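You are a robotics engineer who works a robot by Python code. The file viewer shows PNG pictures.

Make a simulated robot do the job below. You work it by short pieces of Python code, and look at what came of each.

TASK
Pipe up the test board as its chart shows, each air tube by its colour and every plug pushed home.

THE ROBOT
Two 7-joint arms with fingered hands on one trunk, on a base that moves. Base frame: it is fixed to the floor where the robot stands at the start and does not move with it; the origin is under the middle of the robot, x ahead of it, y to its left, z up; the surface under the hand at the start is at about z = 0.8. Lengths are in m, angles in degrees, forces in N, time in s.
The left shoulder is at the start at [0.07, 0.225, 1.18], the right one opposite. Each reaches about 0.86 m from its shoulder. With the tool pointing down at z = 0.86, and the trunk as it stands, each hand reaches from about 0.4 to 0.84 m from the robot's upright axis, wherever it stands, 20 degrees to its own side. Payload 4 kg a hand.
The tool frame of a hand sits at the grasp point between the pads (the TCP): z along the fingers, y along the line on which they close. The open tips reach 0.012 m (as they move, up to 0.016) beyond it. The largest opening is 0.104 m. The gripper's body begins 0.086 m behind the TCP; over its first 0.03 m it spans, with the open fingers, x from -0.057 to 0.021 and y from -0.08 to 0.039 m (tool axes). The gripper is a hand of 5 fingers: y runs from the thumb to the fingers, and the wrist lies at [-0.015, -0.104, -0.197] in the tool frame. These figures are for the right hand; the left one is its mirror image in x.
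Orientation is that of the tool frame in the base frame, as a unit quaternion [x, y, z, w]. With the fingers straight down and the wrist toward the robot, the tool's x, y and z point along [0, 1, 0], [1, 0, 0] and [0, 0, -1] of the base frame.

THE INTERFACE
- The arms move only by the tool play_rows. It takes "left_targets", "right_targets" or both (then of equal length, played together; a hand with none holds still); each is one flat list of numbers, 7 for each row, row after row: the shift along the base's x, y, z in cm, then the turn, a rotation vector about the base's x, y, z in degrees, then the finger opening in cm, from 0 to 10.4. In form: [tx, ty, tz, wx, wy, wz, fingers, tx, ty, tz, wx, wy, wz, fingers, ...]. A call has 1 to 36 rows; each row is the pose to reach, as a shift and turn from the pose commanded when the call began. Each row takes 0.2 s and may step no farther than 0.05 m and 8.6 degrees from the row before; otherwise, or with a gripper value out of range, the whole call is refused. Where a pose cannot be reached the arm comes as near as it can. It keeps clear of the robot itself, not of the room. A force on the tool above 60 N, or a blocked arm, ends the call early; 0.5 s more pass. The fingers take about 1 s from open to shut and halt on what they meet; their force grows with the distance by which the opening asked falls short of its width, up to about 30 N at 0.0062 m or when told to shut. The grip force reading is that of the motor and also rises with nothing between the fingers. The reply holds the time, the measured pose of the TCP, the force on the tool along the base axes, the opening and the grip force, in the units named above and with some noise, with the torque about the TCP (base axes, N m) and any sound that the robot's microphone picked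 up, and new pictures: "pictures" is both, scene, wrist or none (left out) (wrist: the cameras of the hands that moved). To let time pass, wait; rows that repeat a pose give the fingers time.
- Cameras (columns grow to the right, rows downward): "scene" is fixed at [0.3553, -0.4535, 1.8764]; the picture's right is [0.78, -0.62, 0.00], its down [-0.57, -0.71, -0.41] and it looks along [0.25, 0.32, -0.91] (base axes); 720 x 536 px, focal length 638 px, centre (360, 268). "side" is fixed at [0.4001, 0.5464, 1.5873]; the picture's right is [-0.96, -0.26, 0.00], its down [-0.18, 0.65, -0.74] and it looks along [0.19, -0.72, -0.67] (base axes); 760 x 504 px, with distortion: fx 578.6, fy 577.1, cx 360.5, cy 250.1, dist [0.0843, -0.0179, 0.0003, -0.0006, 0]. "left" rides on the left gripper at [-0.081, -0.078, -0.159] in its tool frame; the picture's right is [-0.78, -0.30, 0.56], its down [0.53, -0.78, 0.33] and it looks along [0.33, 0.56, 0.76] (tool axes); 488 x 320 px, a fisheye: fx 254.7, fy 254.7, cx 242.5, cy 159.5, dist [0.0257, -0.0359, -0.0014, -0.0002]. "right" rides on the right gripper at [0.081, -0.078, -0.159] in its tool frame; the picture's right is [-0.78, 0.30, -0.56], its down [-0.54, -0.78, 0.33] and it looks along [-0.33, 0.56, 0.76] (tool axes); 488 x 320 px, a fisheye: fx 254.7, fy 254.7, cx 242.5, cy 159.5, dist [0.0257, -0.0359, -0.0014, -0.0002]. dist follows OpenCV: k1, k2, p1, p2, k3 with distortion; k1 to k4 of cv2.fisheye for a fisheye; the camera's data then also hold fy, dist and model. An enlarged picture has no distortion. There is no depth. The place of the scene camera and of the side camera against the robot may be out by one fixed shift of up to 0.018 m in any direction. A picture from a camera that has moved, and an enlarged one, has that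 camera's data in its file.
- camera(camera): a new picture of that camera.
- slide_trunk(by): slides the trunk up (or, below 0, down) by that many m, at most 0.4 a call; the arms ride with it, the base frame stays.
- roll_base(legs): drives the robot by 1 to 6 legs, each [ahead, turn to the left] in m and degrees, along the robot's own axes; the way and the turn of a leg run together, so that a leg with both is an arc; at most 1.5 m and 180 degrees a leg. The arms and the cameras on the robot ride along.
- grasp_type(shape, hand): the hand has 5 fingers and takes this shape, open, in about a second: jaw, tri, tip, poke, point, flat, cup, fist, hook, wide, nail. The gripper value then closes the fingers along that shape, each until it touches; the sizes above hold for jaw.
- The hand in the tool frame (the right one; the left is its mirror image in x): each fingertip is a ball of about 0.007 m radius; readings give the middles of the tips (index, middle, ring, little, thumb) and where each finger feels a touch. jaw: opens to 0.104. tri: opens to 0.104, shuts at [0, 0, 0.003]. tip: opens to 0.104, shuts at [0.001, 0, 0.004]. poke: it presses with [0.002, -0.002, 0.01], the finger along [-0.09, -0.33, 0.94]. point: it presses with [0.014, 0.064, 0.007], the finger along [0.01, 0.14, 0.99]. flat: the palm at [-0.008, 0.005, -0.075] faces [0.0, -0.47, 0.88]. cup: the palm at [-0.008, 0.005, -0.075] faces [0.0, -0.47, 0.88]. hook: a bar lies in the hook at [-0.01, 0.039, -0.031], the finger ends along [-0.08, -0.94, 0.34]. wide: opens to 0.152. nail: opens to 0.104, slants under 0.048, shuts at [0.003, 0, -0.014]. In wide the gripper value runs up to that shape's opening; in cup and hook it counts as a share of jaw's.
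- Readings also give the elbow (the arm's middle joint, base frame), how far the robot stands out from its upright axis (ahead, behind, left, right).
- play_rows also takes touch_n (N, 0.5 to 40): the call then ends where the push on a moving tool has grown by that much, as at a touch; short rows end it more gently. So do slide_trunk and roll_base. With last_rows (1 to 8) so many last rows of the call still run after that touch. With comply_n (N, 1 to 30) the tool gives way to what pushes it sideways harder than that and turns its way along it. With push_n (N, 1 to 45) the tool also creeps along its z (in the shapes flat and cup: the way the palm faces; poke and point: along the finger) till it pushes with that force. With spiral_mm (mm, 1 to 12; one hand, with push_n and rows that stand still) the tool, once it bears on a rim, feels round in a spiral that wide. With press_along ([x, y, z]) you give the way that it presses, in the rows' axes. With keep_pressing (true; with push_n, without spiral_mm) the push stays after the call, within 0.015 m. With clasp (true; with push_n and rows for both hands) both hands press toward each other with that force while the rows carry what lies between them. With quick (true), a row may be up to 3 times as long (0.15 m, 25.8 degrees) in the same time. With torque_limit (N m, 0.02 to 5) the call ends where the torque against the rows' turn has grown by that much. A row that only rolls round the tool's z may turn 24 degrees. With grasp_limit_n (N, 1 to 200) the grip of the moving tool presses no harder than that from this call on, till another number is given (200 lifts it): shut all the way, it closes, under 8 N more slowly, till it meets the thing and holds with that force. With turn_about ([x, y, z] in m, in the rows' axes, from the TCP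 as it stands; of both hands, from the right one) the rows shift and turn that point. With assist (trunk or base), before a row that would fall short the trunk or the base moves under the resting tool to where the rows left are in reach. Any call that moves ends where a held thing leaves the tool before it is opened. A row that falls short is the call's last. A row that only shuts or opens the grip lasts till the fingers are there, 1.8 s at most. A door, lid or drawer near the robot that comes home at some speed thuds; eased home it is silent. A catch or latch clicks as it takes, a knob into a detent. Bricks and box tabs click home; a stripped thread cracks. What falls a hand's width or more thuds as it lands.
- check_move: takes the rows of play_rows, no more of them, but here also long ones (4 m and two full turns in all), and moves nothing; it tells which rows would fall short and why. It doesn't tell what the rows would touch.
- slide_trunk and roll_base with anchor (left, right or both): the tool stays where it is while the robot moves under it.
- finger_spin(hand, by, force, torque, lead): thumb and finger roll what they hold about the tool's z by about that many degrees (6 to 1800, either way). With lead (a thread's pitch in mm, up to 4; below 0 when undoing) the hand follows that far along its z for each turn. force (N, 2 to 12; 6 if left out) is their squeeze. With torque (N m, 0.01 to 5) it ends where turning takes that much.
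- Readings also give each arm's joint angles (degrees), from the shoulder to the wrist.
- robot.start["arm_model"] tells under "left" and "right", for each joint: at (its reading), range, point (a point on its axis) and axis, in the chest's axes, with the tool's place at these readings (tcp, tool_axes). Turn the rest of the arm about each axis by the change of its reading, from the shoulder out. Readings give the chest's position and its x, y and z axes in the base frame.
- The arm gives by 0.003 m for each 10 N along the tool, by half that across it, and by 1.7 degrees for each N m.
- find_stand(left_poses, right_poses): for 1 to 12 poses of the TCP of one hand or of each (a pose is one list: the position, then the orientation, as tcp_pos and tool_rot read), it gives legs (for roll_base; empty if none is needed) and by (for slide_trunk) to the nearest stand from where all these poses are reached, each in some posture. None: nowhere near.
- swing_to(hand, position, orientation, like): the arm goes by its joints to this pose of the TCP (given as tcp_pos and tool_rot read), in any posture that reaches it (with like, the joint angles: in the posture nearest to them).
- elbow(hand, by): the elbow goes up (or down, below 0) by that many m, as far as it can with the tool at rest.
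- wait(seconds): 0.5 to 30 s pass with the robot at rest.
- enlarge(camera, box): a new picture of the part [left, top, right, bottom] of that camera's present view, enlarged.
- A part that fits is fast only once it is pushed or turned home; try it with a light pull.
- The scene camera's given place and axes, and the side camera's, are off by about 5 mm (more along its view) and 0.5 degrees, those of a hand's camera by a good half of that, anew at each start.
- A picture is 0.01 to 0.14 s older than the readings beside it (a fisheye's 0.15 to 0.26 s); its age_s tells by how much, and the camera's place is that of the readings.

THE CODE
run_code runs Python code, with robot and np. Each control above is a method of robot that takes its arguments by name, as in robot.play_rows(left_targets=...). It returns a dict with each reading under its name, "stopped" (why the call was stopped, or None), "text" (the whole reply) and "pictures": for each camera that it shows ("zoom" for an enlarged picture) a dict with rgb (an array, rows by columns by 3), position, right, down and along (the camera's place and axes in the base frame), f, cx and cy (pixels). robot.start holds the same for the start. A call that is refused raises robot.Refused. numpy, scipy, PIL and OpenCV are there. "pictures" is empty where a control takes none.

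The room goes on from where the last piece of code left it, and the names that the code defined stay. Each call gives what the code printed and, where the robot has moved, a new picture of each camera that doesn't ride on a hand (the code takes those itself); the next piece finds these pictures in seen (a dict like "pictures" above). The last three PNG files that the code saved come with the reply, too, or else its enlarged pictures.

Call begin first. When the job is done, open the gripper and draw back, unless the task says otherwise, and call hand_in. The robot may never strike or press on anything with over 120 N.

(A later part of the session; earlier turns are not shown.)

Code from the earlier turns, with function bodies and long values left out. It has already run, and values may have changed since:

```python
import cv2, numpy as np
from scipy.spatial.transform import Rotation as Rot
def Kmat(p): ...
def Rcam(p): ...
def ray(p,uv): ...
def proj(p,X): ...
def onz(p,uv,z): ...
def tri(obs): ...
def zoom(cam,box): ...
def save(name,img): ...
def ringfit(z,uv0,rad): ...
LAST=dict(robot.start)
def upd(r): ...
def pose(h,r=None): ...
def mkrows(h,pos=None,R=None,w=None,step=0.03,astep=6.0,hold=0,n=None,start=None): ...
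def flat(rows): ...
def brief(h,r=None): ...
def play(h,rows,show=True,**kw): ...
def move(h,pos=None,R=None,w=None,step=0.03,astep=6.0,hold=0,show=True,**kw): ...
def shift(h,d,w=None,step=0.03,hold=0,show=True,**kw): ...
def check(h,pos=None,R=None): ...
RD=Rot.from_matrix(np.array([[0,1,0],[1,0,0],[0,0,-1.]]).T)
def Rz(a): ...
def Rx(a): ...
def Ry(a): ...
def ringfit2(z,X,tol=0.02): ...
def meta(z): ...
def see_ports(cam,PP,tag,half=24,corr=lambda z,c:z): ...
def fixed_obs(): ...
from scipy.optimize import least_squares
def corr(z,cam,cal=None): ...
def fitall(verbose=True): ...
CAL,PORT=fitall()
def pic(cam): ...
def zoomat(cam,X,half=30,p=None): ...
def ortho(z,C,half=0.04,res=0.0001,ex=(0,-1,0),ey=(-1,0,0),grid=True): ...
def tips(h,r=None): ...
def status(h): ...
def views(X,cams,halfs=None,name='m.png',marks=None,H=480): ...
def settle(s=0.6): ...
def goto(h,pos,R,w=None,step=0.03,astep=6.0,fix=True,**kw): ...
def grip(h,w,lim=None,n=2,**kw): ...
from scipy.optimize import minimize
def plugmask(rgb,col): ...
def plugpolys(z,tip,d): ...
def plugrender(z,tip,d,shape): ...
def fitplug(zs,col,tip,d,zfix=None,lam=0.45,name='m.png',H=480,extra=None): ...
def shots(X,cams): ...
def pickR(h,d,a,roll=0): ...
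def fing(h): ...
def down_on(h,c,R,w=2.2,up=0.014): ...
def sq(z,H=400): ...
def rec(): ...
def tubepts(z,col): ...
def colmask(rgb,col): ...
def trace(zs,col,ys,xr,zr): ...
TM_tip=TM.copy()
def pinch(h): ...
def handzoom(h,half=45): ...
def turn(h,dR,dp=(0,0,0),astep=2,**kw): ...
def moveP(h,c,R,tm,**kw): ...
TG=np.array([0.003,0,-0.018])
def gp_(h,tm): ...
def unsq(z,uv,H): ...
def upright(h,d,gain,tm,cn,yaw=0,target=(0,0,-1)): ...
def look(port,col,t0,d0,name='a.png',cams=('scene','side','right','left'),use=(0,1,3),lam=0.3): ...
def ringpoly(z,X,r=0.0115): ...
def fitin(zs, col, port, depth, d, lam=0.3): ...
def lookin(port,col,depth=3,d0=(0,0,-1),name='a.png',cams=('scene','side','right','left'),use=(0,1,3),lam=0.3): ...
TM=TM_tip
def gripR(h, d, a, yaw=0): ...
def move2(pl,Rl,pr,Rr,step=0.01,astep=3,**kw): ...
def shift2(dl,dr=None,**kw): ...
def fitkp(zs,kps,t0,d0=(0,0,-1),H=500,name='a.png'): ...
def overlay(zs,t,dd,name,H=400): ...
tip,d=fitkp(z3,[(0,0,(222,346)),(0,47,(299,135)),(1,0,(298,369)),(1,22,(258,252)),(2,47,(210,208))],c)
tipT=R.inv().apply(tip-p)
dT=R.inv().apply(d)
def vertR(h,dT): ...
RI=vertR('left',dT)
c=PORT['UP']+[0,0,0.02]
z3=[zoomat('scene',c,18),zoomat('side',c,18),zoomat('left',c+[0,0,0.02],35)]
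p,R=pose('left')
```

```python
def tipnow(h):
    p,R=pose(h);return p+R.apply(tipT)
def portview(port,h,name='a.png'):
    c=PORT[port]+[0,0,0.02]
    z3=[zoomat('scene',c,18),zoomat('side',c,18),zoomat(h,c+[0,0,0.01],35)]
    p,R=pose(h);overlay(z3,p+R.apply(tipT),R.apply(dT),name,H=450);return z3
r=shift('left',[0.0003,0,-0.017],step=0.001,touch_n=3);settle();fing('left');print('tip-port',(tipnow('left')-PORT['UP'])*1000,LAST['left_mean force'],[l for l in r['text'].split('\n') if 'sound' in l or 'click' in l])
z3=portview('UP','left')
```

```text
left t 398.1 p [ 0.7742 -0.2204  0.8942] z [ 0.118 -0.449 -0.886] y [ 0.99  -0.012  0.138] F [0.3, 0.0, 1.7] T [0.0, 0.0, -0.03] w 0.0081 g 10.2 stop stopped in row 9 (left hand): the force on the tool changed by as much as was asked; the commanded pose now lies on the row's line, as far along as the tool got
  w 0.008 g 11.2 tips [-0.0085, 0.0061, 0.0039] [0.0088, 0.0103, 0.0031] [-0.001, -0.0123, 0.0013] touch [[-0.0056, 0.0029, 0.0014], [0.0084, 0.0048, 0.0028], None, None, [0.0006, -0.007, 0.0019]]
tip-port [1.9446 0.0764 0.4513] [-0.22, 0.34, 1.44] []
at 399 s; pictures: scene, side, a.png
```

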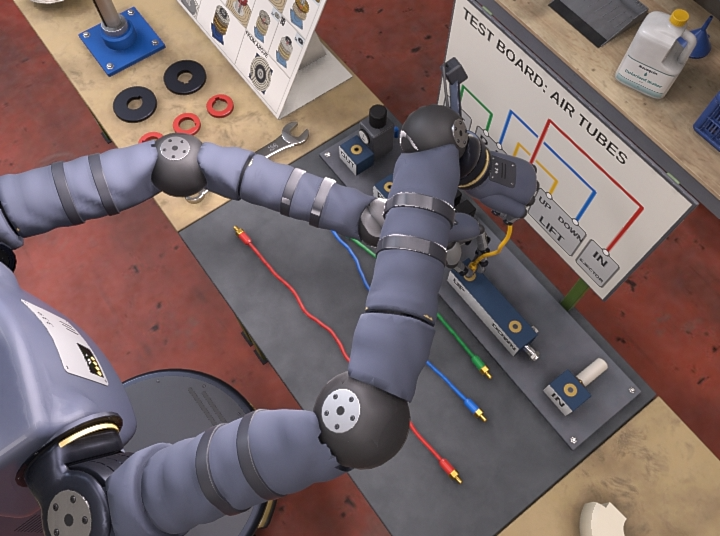

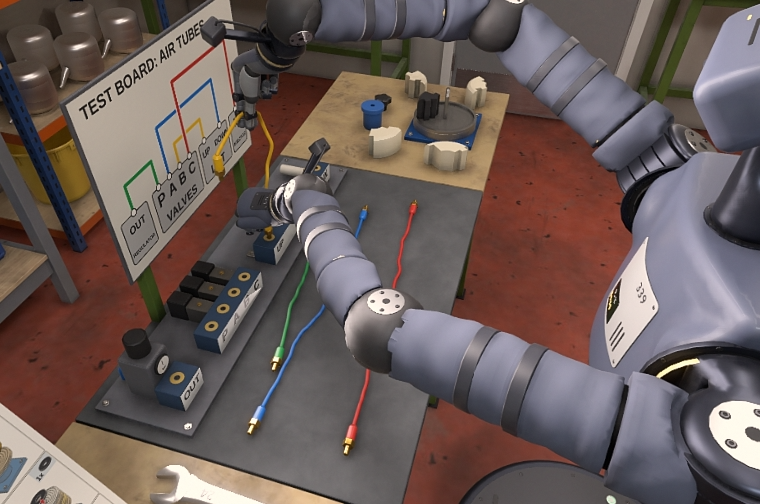

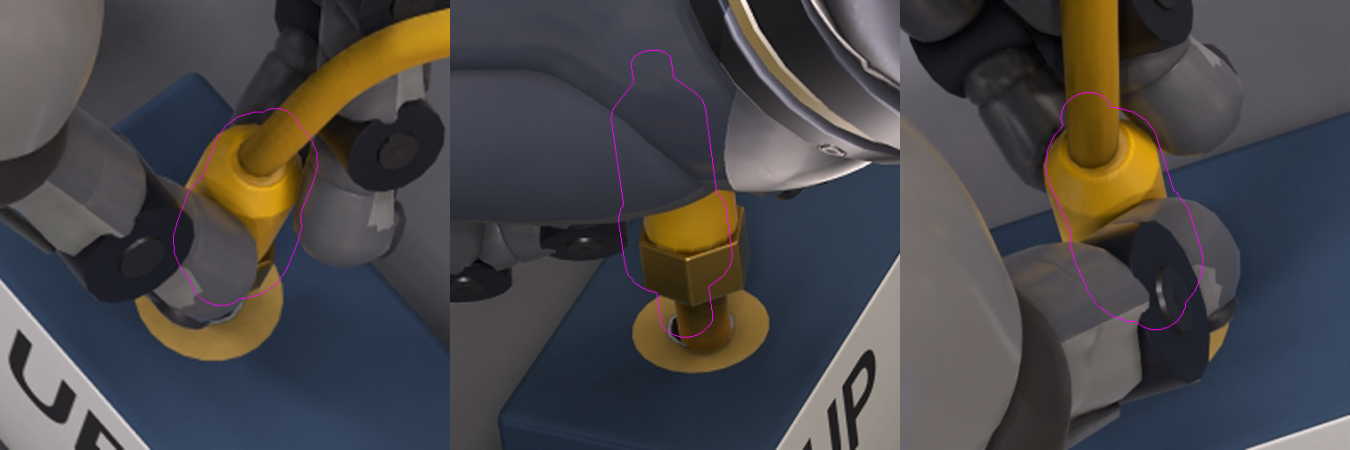

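```python
play('left',[[0,0,0.1,0,0,0,0],[0.05,-0.17,0.1,0,0,0,0],[0.05,-0.17,0.1,0,0,0,0]],show=False)
r=shift('left',[0.0,0,-0.015],step=0.001,touch_n=3);settle();fing('left');print('tip-port',(tipnow('left')-PORT['UP'])*1000,LAST['left_mean force'],[l for l in r['text'].split('\n') if 'sound' in l or 'click' in l])
z3=portview('UP','left')
```

```text
left t 401.7 p [ 0.7717 -0.2216  0.8909] z [ 0.118 -0.449 -0.886] y [ 0.99  -0.012  0.138] F [0.4, -1.0, 1.5] T [0.02, -0.02, -0.01] w 0.0086 g 11.9 stop stopped in row 8 (left hand): the force on the tool changed by as much as was asked; the commanded pose now lies on the row's line, as far along as the tool got
  w 0.0086 g 12.1 tips [-0.0074, 0.0054, 0.0036] [0.0088, 0.0103, 0.0031] [0.0012, -0.0124, 0.0018] touch [[-0.0054, 0.0031, 0.0011], [0.0078, 0.0063, 0.0031], None, None, [0.0018, -0.0071, 0.0023]]
tip-port [-0.4554 -1.1236 -2.8487] [0.23, -0.06, 0.79] []
at 402 s; pictures: scene, side, a.png
```

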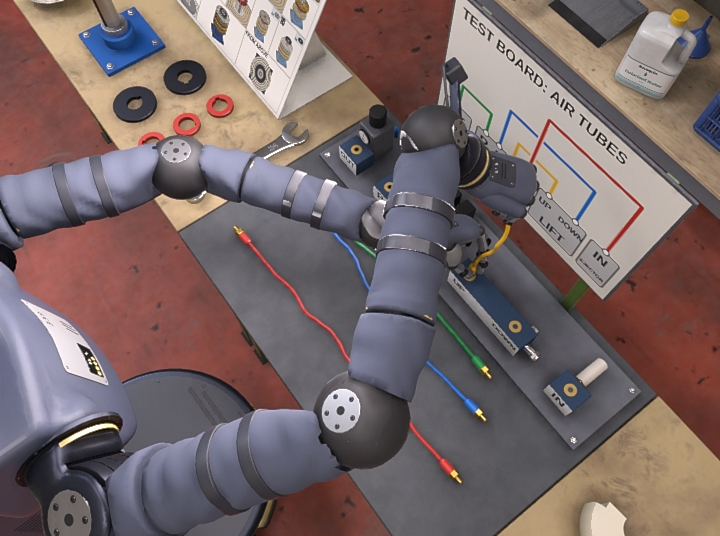

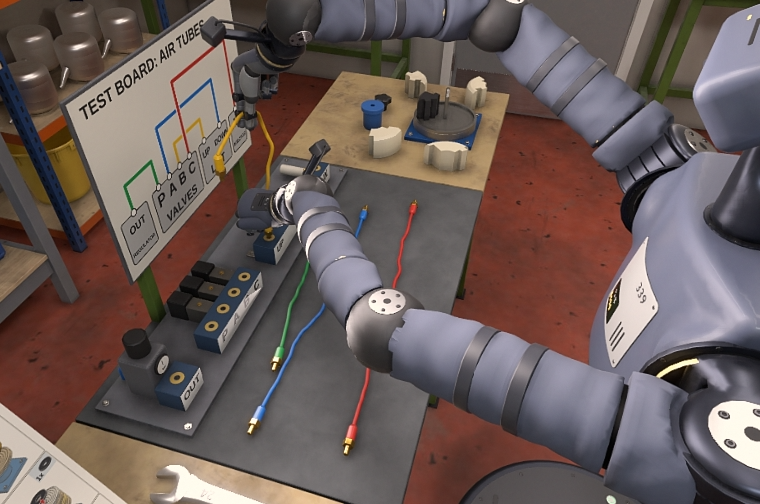

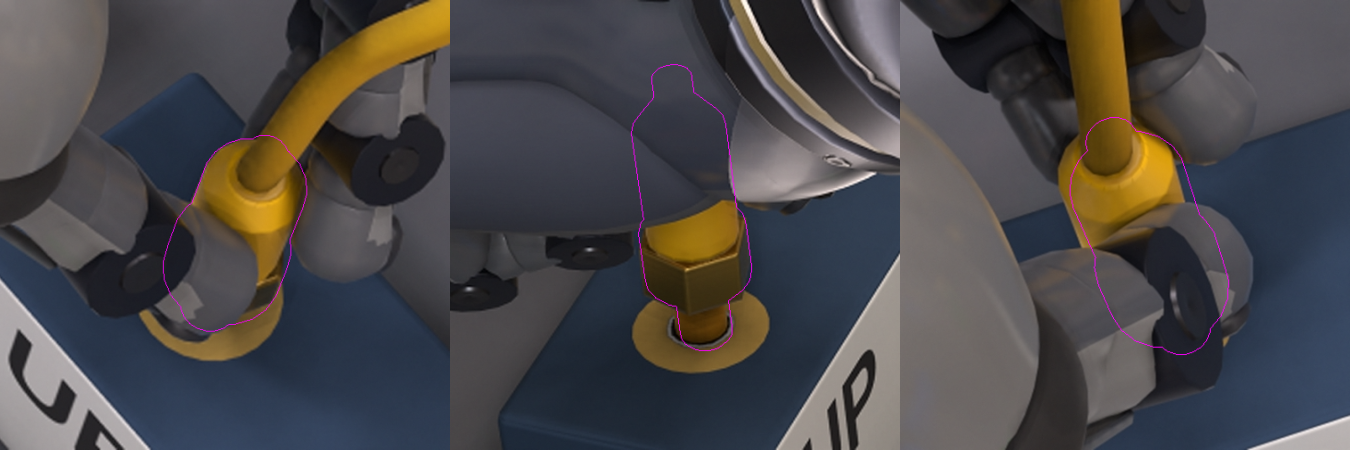

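```python
def sounds(r): return [l for l in r['text'].split('\n') if 'sound' in l or 'click' in l or 'hear' in l]
shift('right',[0,0,-0.008],step=0.005,show=False)
r=shift('left',[0.0,0,-0.011],step=0.001,touch_n=7);settle();fing('left');print('tip-port',(tipnow('left')-PORT['UP'])*1000,LAST['left_mean force'],sounds(r))
z3=portview('UP','left')
```

```text
left t 405.9 p [ 0.7735 -0.221   0.8869] z [ 0.12  -0.449 -0.885] y [ 0.99  -0.012  0.14 ] F [0.0, -0.2, 2.6] T [0.0, -0.01, -0.01] w 0.0081 g 12.1 stop stopped in row 12 (left hand): the force on the tool changed by as much as was asked; the commanded pose now lies on the row's line, as far along as the tool got
  w 0.0081 g 12.2 tips [-0.0099, 0.0065, 0.0039] [0.0088, 0.0103, 0.0031] [0.0004, -0.012, 0.0024] touch [[-0.0059, 0.003, 0.0], [0.007, 0.0069, 0.0028], None, None, [0.0013, -0.007, 0.0028]]
tip-port [ 1.3553 -0.5253 -6.9451] [0.53, 0.25, 2.84] []
at 407 s; pictures: scene, side, a.png
```

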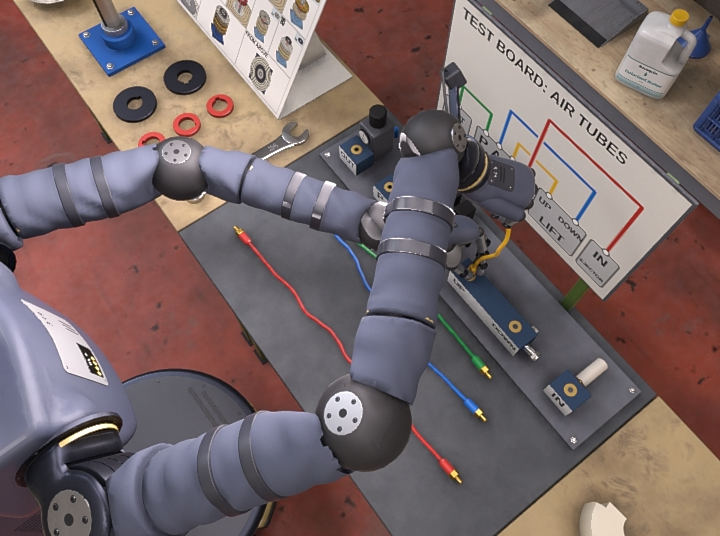

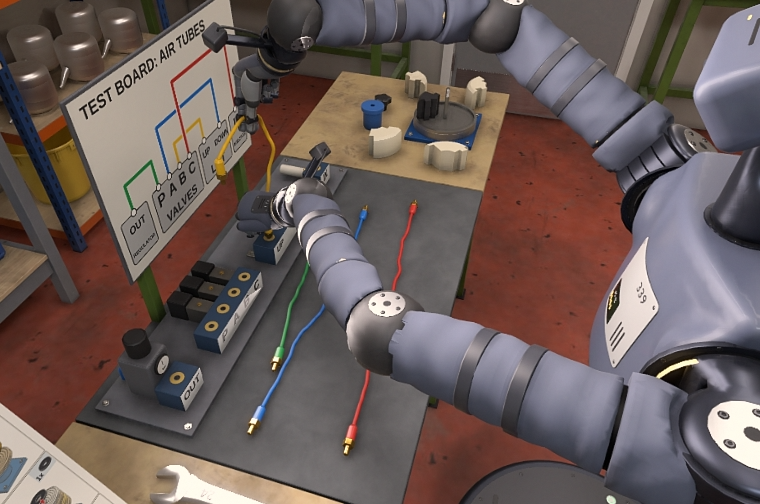

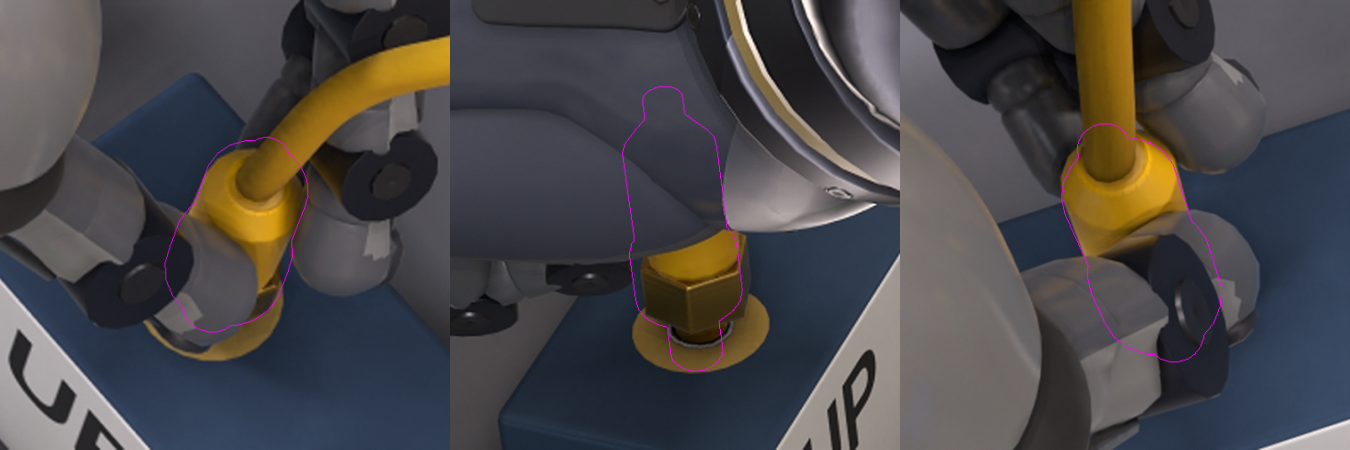

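```python
r=shift('left',[0.0,0,-0.012],step=0.001,touch_n=12);print(sounds(r));r=settle();fing('left');print('tip-port',(tipnow('left')-PORT['UP'])*1000,LAST['left_mean force'],sounds(r))
z3=portview('UP','left')
```

```text
left t 409.6 p [ 0.7739 -0.2223  0.8777] z [ 0.126 -0.447 -0.885] y [ 0.99  -0.005  0.143] F [1.1, 0.0, 7.8] T [0.03, 0.0, -0.02] w 0.0081 g 12.0 stop None
[]
  w 0.0082 g 12.1 tips [-0.0077, 0.0054, 0.0046] [0.0088, 0.0103, 0.0031] [-0.0014, -0.0107, 0.0017] touch [[-0.0052, 0.0031, -0.0003], [0.0066, 0.0074, 0.0034], None, None, [0.0, -0.0054, 0.0013]]
tip-port [  1.8644  -1.7794 -15.9402] [1.2, -0.3, 9.1] []
at 410 s; pictures: scene, side, a.png
```

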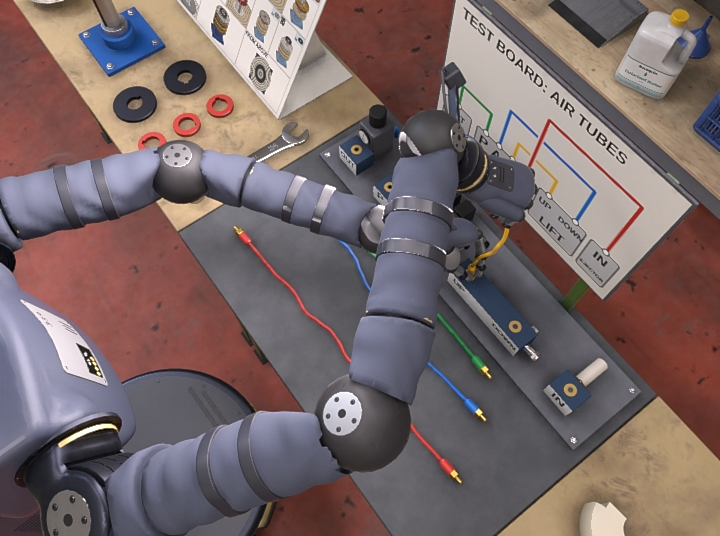

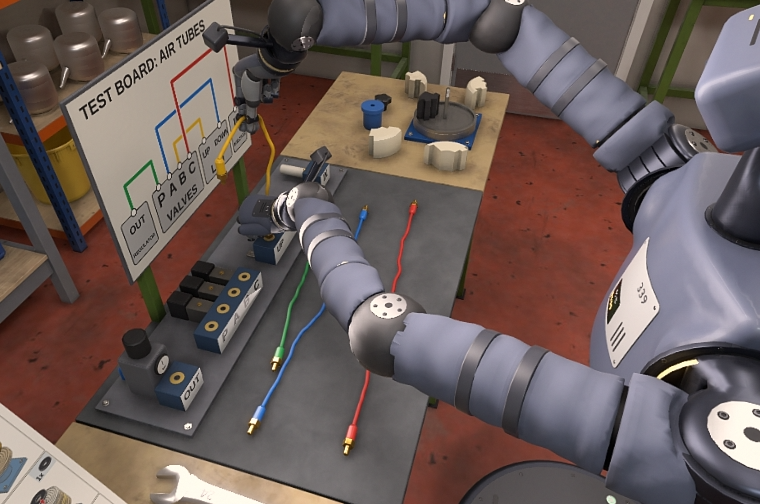

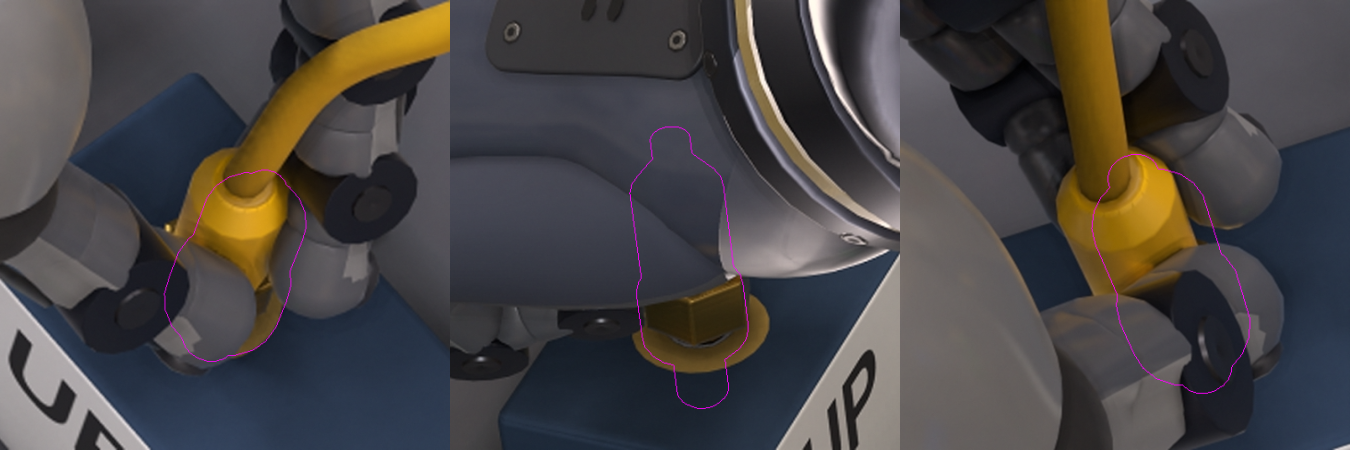

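```python
r=grip('left',0,24);print(sounds(r));settle();fing('left');print(LAST['left_mean force'])
r=shift('left',[0.0,0,-0.009],step=0.001,touch_n=14);print(sounds(r));r=settle();fing('left');print('tip-port',(tipnow('left')-PORT['UP'])*1000,LAST['left_mean force'],sounds(r))
z3=portview('UP','left')
```

```text
left t 410.9 p [ 0.7726 -0.2209  0.8775] z [ 0.124 -0.445 -0.887] y [ 0.99  -0.003  0.14 ] F [0.1, 0.2, 7.8] T [0.07, 0.0, 0.07] w 0.0076 g 23.6 stop None
[]
  w 0.0075 g 23.9 tips [-0.0081, 0.0039, 0.0033] [0.0072, 0.011, 0.0022] [-0.001, -0.0101, 0.0026] touch [[-0.0044, 0.0035, -0.0013], [0.0061, 0.0079, 0.0028], None, None, [0.0005, -0.0063, 0.0009]]
[-0.01, 0.64, 8.5]
left t 413.9 p [ 0.7718 -0.2215  0.872 ] z [ 0.127 -0.449 -0.884] y [ 0.989 -0.006  0.145] F [-0.3, -1.2, 14.7] T [0.08, 0.02, 0.02] w 0.0076 g 24.2 stop None
['heard: snap']
  w 0.0075 g 24.2 tips [-0.0081, 0.0039, 0.0033] [0.0092, 0.0119, 0.0026] [-0.0014, -0.0105, 0.0009] touch [[-0.0049, 0.0055, -0.0028], [0.0085, 0.008, 0.003], None, None, [0.0013, -0.0049, 0.0008]]
tip-port [ -0.3087  -1.4872 -21.5418] [-1.77, -0.52, 14.89] []
at 414 s; pictures: scene, side, a.png
```

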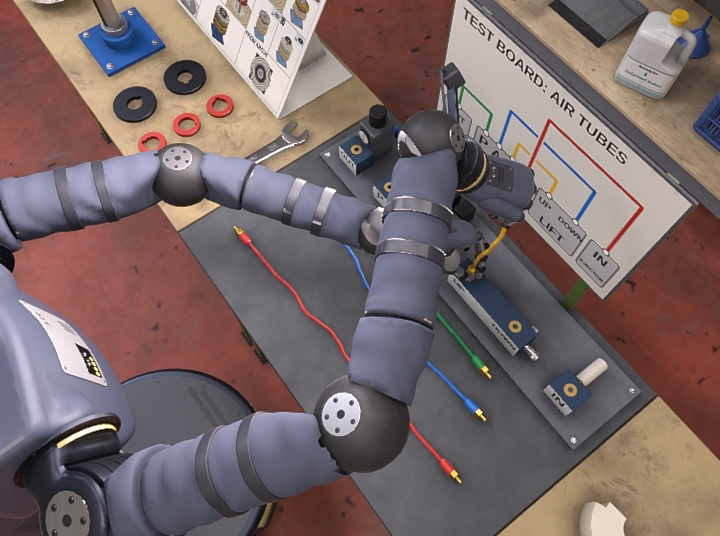

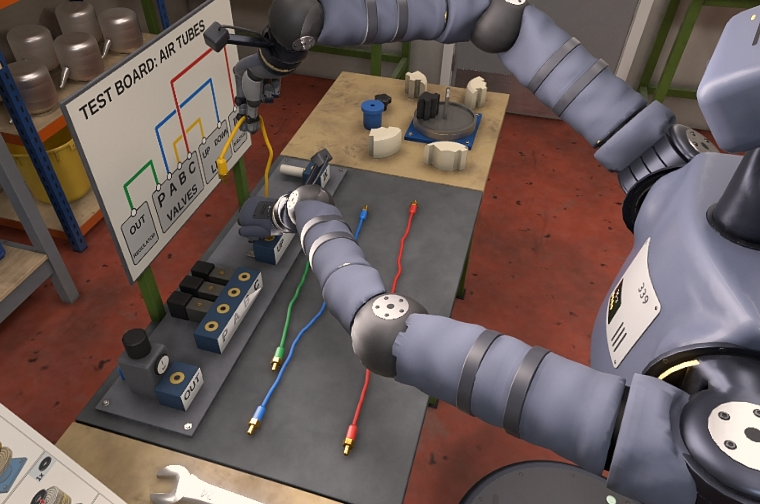

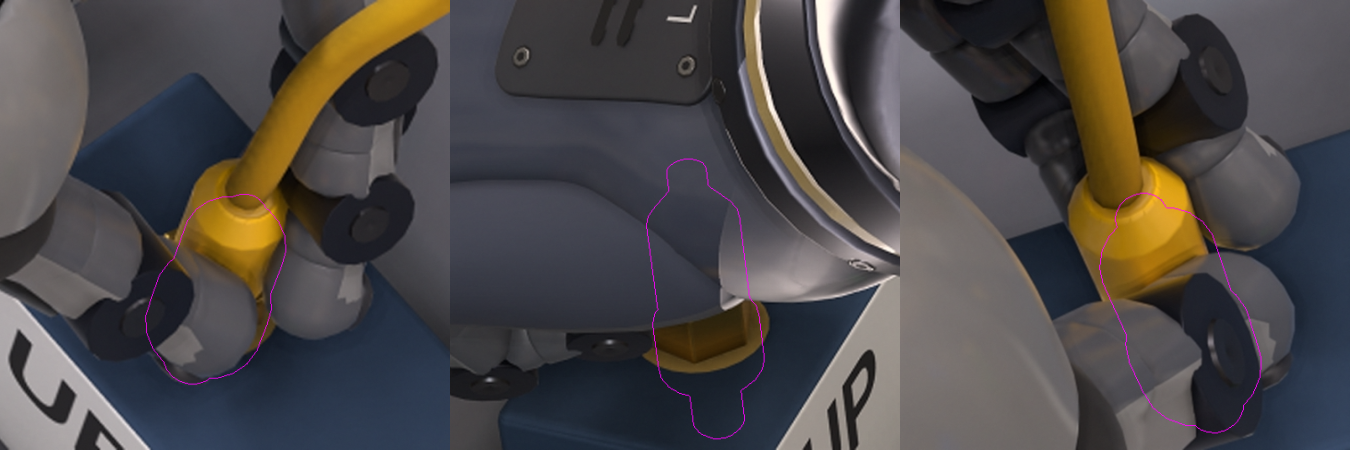

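```python
shift('left',[0,0,0.004],step=0.001,show=False);r=settle();print(LAST['left_mean force'])
r=shift('left',[0,0,0.005],step=0.0007,touch_n=4);print(sounds(r));settle();print(LAST['left_mean force'])
grip('left',2.4,200,n=3)
p,R=pose('left');shift('left',R.apply([0,0,-0.02])+[0,0.02,0.005],step=0.006)
shift('left',[-0.08,0.08,0.02],step=0.015);settle()
z3=[zoomat('scene',PORT['UP']+[0,0,0.015],18),zoomat('side',PORT['UP']+[0,0,0.015],18),zoomat('left',PORT['UP']+[0,0,0.015],30)]
overlay(z3,PORT['UP']+[0,0,-0.013],np.array([0,0,-1.]),'a.png',H=450)
```

```text
[0.33, -1.93, 8.94]
left t 418.4 p [ 0.772  -0.2236  0.8758] z [ 0.123 -0.445 -0.887] y [ 0.99  -0.005  0.14 ] F [0.3, -1.9, 3.0] T [0.05, -0.01, 0.01] w 0.0063 g 23.8 stop None
[]
[-0.19, -1.06, 3.41]
left t 420.6 p [ 0.7735 -0.2218  0.8729] z [ 0.121 -0.445 -0.888] y [ 0.99  -0.005  0.137] F [-0.9, 0.0, 0.4] T [0.03, 0.02, 0.02] w 0.0241 g 0.0 stop None
left t 422.5 p [ 0.7709 -0.1928  0.8951] z [ 0.121 -0.445 -0.888] y [ 0.99  -0.005  0.137] F [0.7, 0.6, 0.7] T [-0.02, -0.01, 0.02] w 0.0241 g 0.0 stop None
left t 424.6 p [ 0.6902 -0.1126  0.9162] z [ 0.121 -0.447 -0.886] y [ 0.991 -0.004  0.137] F [0.2, -0.9, 0.0] T [-0.01, 0.0, 0.0] w 0.0241 g 0.1 stop None
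at 425 s; pictures: scene, side, a.png
```

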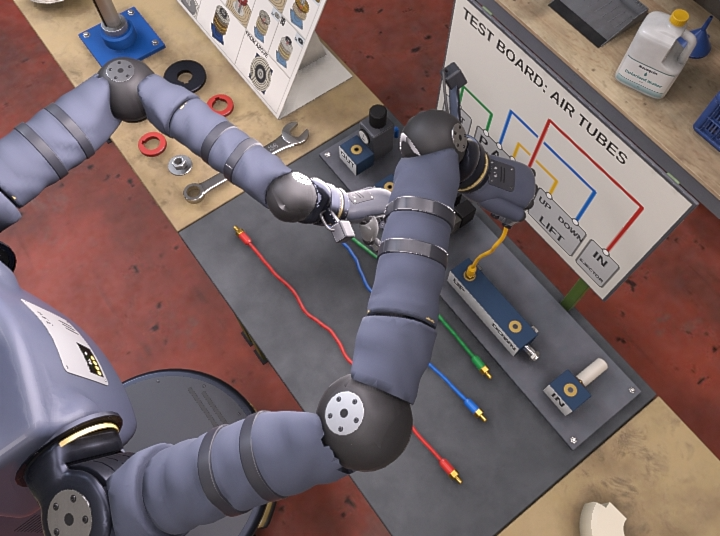

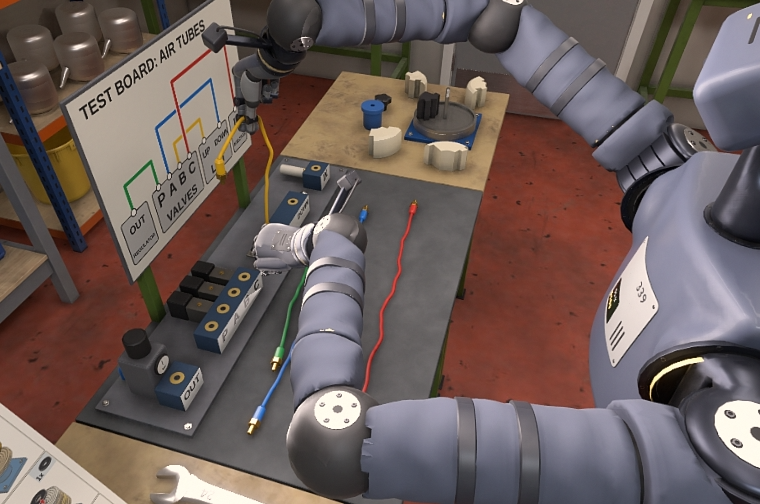

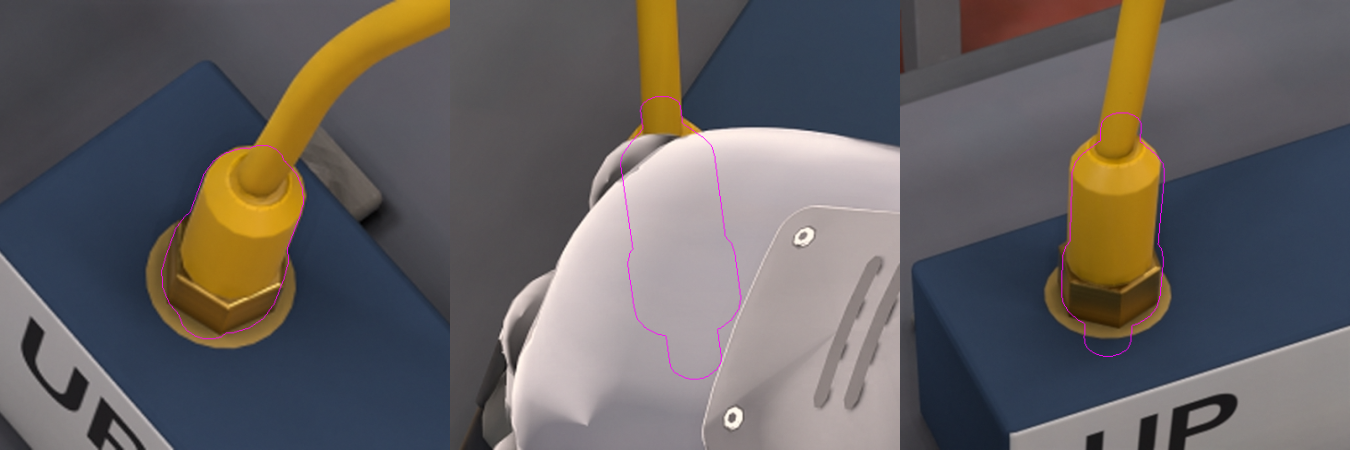

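```python
move('left',[0.62,0.08,0.93],Rx(-35)*RD,step=0.02)
moveP('right',[0.745,-0.19,1.095],Rz(-10)*Rx(35)*RD,TG,step=0.006,astep=3);settle()
a=sq(zoomat('left',[0.745,-0.16,1.0],130),450)
grip('right',0.3,n=3);settle();fing('right')
b=sq(zoomat('left',[0.745,-0.16,1.0],130),450)
moveP('right',[0.735,-0.20,1.03],Rz(-10)*Rx(35)*RD,TG,step=0.005,astep=3);settle(1)
save('a.png',np.hstack([a,b,sq(zoomat('left',[0.745,-0.16,1.0],130),450)]))
```

```text
left t 429.0 p [0.6202 0.0804 0.9286] z [ 0.004 -0.577 -0.817] y [1.    0.004 0.002] F [0.3, -0.3, -0.8] T [0.0, 0.01, 0.02] w 0.0241 g 0.0 stop None
right t 432.2 p [ 0.7466 -0.1821  1.0792] z [ 0.102  0.561 -0.821] y [ 0.984 -0.176  0.002] F [-0.2, -0.4, 0.4] T [-0.03, -0.03, 0.02] w 0.0 g 4.2 stop None
right t 434.3 p [ 0.7469 -0.1821  1.0792] z [ 0.103  0.561 -0.821] y [ 0.984 -0.178  0.002] F [-0.1, -0.7, 0.4] T [0.01, 0.0, -0.03] w 0.0019 g 0.1 stop None
  w 0.0019 g 0.0 tips [0.0092, 0.0073, 0.0041] [-0.0072, 0.009, 0.0051] [0.0, -0.0092, 0.004] touch None
right t 438.2 p [ 0.7355 -0.1937  1.0118] z [ 0.099  0.563 -0.82 ] y [ 0.986 -0.169  0.003] F [-0.3, -0.2, -0.9] T [-0.04, 0.0, -0.02] w 0.0018 g 0.0 stop None
at 439 s; pictures: scene, side, a.png
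```

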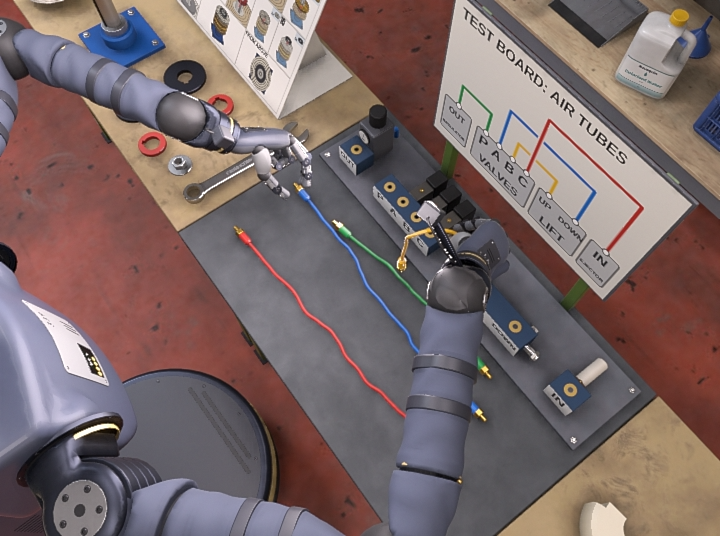

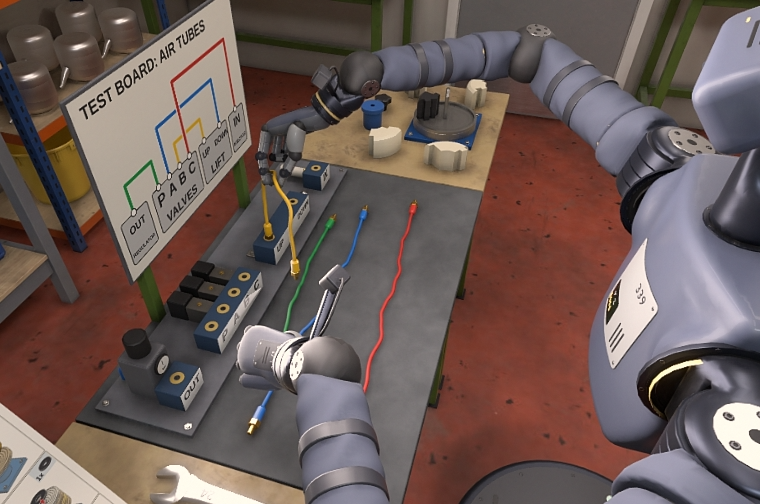

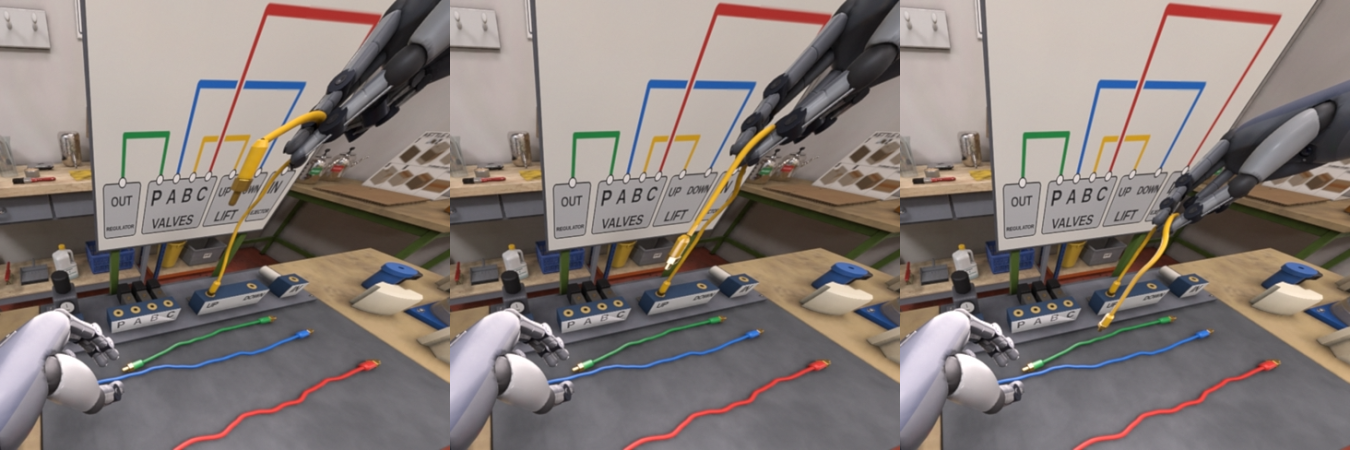

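```python
g,e=tri([(pic('scene'),(402,266)),(pic('side'),(296,270))]);print(g,e)
z3=shots(g,['scene','side','left'])
tip,d=fitplug(z3,'yellow',g+[0,0,-0.022],[0,0,-1],lam=0.8,name='a.png',H=400)
```

```text
[ 0.6879 -0.1352  0.8667] [1.0, 1.0]
plug tip [ 0.688  -0.1329  0.847 ] dir [ 0.01  0.02 -1.  ] score 445
at 439 s; pictures: a.png
```

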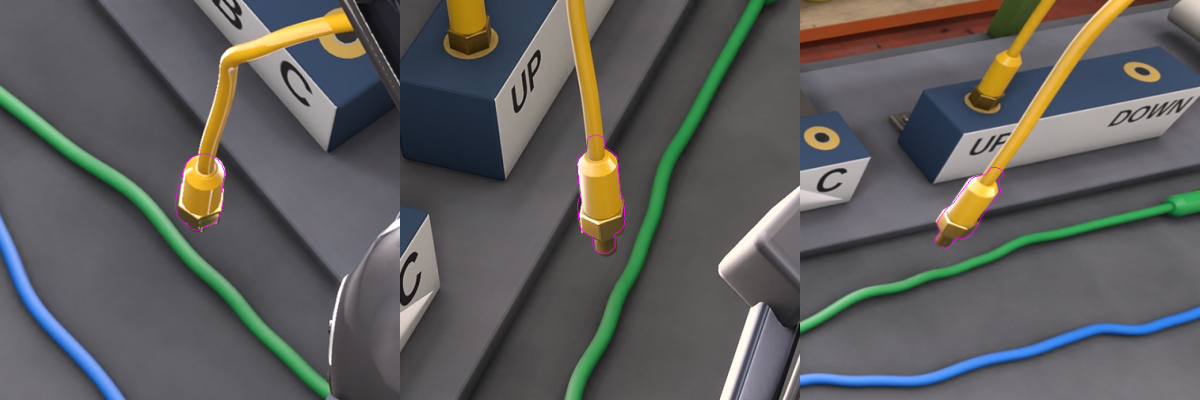

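```python
def refine_xy(z,col,tip,d,lam=0.8):
    m=plugmask(z['rgb'],col).astype(np.float32);sc=z['f']/np.dot(tip-z['position'],z['along'])/1000
    w=cv2.GaussianBlur(m*(1+lam)-lam,(0,0),max(1,0.3*sc))/sc**2
    f=lambda x:-float(w[plugrender(z,tip+[x[0]/1000,x[1]/1000,0],d,w.shape)>0].sum())
    x=np.zeros(2)
    for s in(3,1): x=minimize(f,x,method='Nelder-Mead',options=dict(initial_simplex=np.vstack([x,x+np.eye(2)*s]),xatol=0.03,fatol=0.2,maxfev=150)).x
    print('  hand-camera shift mm',x.round(1));return tip+[x[0]/1000,x[1]/1000,0]
def vapproach(h,col,tip,d,a=60,yaw=0,s=0.034,name='a.png'):
    global TM
    TM=TM_tip;R=gripR(h,d,a,yaw);sg=1 if h=='left' else -1
    side=R.apply([sg,0,0]);side=side-d*np.dot(side,d);side/=np.linalg.norm(side)
    p=tip-d*s-R.apply(TM)
    print(check(h,p+side*0.04,R).split('\n')[0][:160])
    goto(h,p+side*0.04,R,w=3.0,step=0.015,fix=False)
    goto(h,p+side*0.008,R,step=0.006);settle(1)
    z=zoomat(h,tip-d*s,45);t2=refine_xy(z,col,tip,d)
    if np.linalg.norm(t2-tip)>0.008: overlay([z],t2,d,name);return None
    shift(h,t2-d*s-pinch(h),step=0.003,show=False);settle(1)
    z2=zoomat(h,tip-d*s,45);t3=refine_xy(z2,col,t2,d)
    p,R=pose(h);e=t3-d*s-pinch(h);print('  left over mm',(e*1000).round(1))
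    if 0.0012<np.linalg.norm(e)<0.005: shift(h,e,step=0.003,show=False);settle()
    overlay([z2],t3,d,name);return t3
t3=vapproach('left','yellow',tip,d)
if t3 is not None:
    grip('left',0,7);settle();fing('left')
    grip('left',0,12);settle();fing('left')
    c=pinch('left')+[0,0,-0.012];z3=[zoomat('scene',c,18),zoomat('side',c,18),zoomat('left',c+[0,0,0.02],35)]
    save('b.png',np.hstack([sq(z,500) for z in z3]))
```

```text
every row is in reach
left t 443.1 p [ 0.6867 -0.0913  0.8855] z [ 0.004 -0.485 -0.875] y [ 1.    -0.005  0.007] F [-0.7, -0.3, 0.2] T [-0.02, 0.0, 0.03] w 0.0291 g 0.1 stop None
left t 446.6 p [ 0.6875 -0.1235  0.8839] z [ 0.004 -0.484 -0.875] y [ 1.    -0.004  0.007] F [0.6, 0.6, -0.4] T [0.0, 0.03, 0.01] w 0.0291 g 0.1 stop None
  hand-camera shift mm [ 1.5 -0.2]
  hand-camera shift mm [0.2 0.2]
  left over mm [1.3 1.7 0.1]
left t 452.0 p [ 0.6902 -0.1314  0.8828] z [ 0.004 -0.485 -0.875] y [ 1.    -0.005  0.007] F [-0.1, 0.0, 0.6] T [-0.01, 0.04, 0.05] w 0.0096 g 6.9 stop None
  w 0.0091 g 6.8 tips [-0.0087, 0.0077, 0.0039] [0.0093, 0.0115, 0.0032] [-0.001, -0.0122, 0.0022] touch [[-0.0052, 0.005, 0.0014], [0.0076, 0.0071, 0.0035], None, None, [0.0002, -0.0073, 0.002]]
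left t 453.2 p [ 0.6902 -0.1314  0.8828] z [ 0.004 -0.482 -0.876] y [ 1.    -0.004  0.007] F [0.2, 0.0, 0.7] T [-0.04, 0.0, 0.0] w 0.0077 g 11.8 stop None
  w 0.0074 g 11.8 tips [-0.0081, 0.0061, 0.0034] [0.0093, 0.0115, 0.0032] [-0.0012, -0.0119, 0.0034] touch [[-0.0049, 0.0044, 0.0015], [0.0094, 0.0073, 0.0043], None, None, [-0.0006, -0.0077, 0.0018]]
at 454 s; pictures: scene, side, a.png, b.png
```

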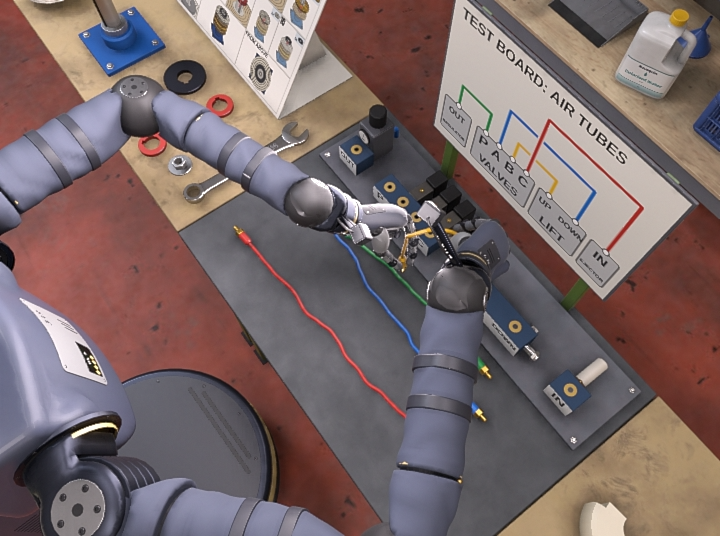

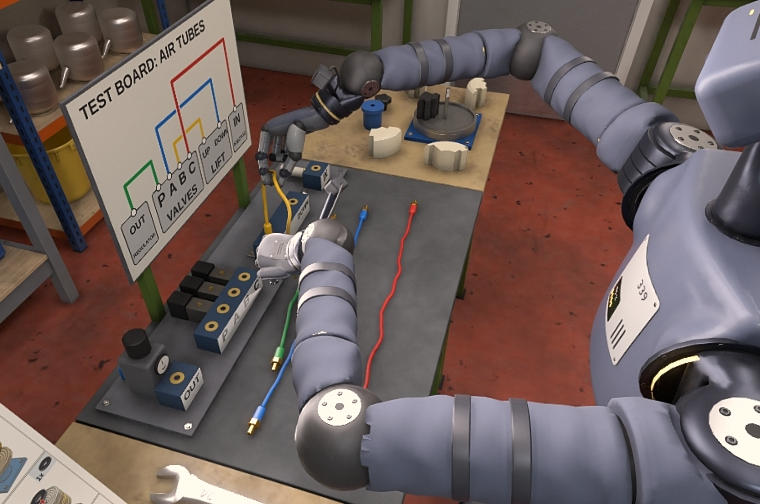

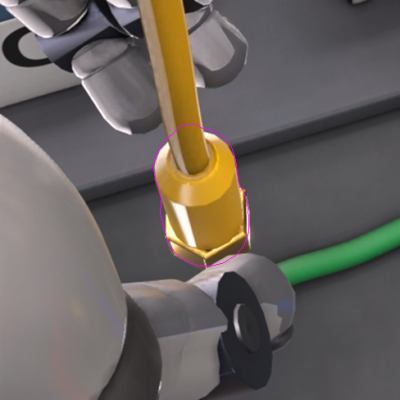

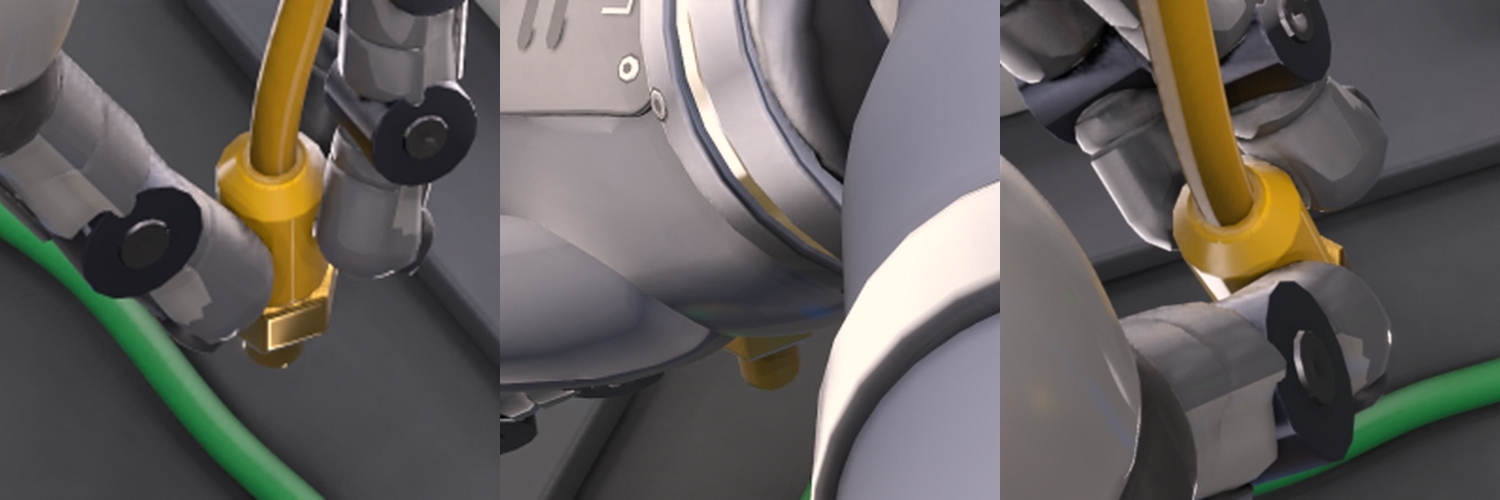

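```python
shift('left',[0.01,0.01,0.025],step=0.006,show=False)
grip('right',3.0,n=3);p,R=pose('right');shift('right',R.apply([0,0,-0.06]),step=0.008);settle(1.5);fing('left')
move('right',[0.66,-0.36,0.93],Rz(25)*Rx(45)*RD,step=0.02);settle(1);fing('left');status('right')
c=pinch('left')+[0,0,-0.012];z3=[zoomat('scene',c,18),zoomat('side',c,18),zoomat('right',c,22)]
save('b.png',np.hstack([sq(z,500) for z in z3]))
```

```text
right t 456.6 p [ 0.7358 -0.1935  1.0119] z [ 0.099  0.563 -0.82 ] y [ 0.986 -0.169  0.003] F [0.3, -0.1, 0.0] T [-0.03, -0.01, 0.0] w 0.0275 g 0.1 stop None
right t 458.6 p [ 0.7302 -0.2295  1.062 ] z [ 0.096  0.563 -0.821] y [ 0.986 -0.167  0.001] F [0.1, -0.5, 0.0] T [-0.01, -0.04, 0.01] w 0.0275 g 0.0 stop None
  w 0.0067 g 11.8 tips [-0.0081, 0.0061, 0.0034] [0.0093, 0.0115, 0.0032] [-0.001, -0.0113, 0.0031] touch [[-0.0052, 0.0037, 0.0035], [0.0084, 0.0076, 0.004], None, None, [0.0002, -0.0054, 0.0023]]
right t 462.5 p [ 0.6608 -0.3594  0.9301] z [-0.299  0.642 -0.706] y [0.906 0.423 0.001] F [0.3, -0.1, -0.4] T [0.03, 0.01, -0.03] w 0.0275 g 0.0 stop None
  w 0.0066 g 12.3 tips [-0.0081, 0.0061, 0.0034] [0.0093, 0.0115, 0.0032] [0.0, -0.0123, 0.0029] touch [[-0.0057, 0.0044, 0.0024], [0.0081, 0.0084, 0.0039], None, None, [0.0015, -0.0069, 0.001]]
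right t 463.5 p [ 0.6606 -0.3589  0.9303] z [-0.299  0.642 -0.706] y [0.906 0.423 0.001] F [0.5, 0.0, 0.5] T [0.0, -0.02, -0.02] w 0.0275 g 0.0 stop None
 joints [76.3, 61.5, -78.5, 59.7, 139.8, -71.9, -23.0] elbow [0.3206, -0.5046, 1.0818] chest [0.0802, 0.0003, 1.1182]
 index [ 0.6764 -0.3414  0.9343] thumb [ 0.6391 -0.3663  0.9285] tool [0.0093, 0.0217, 0.0037] [0.0004, -0.0226, 0.0029]
at 464 s; pictures: scene, side, b.png
```

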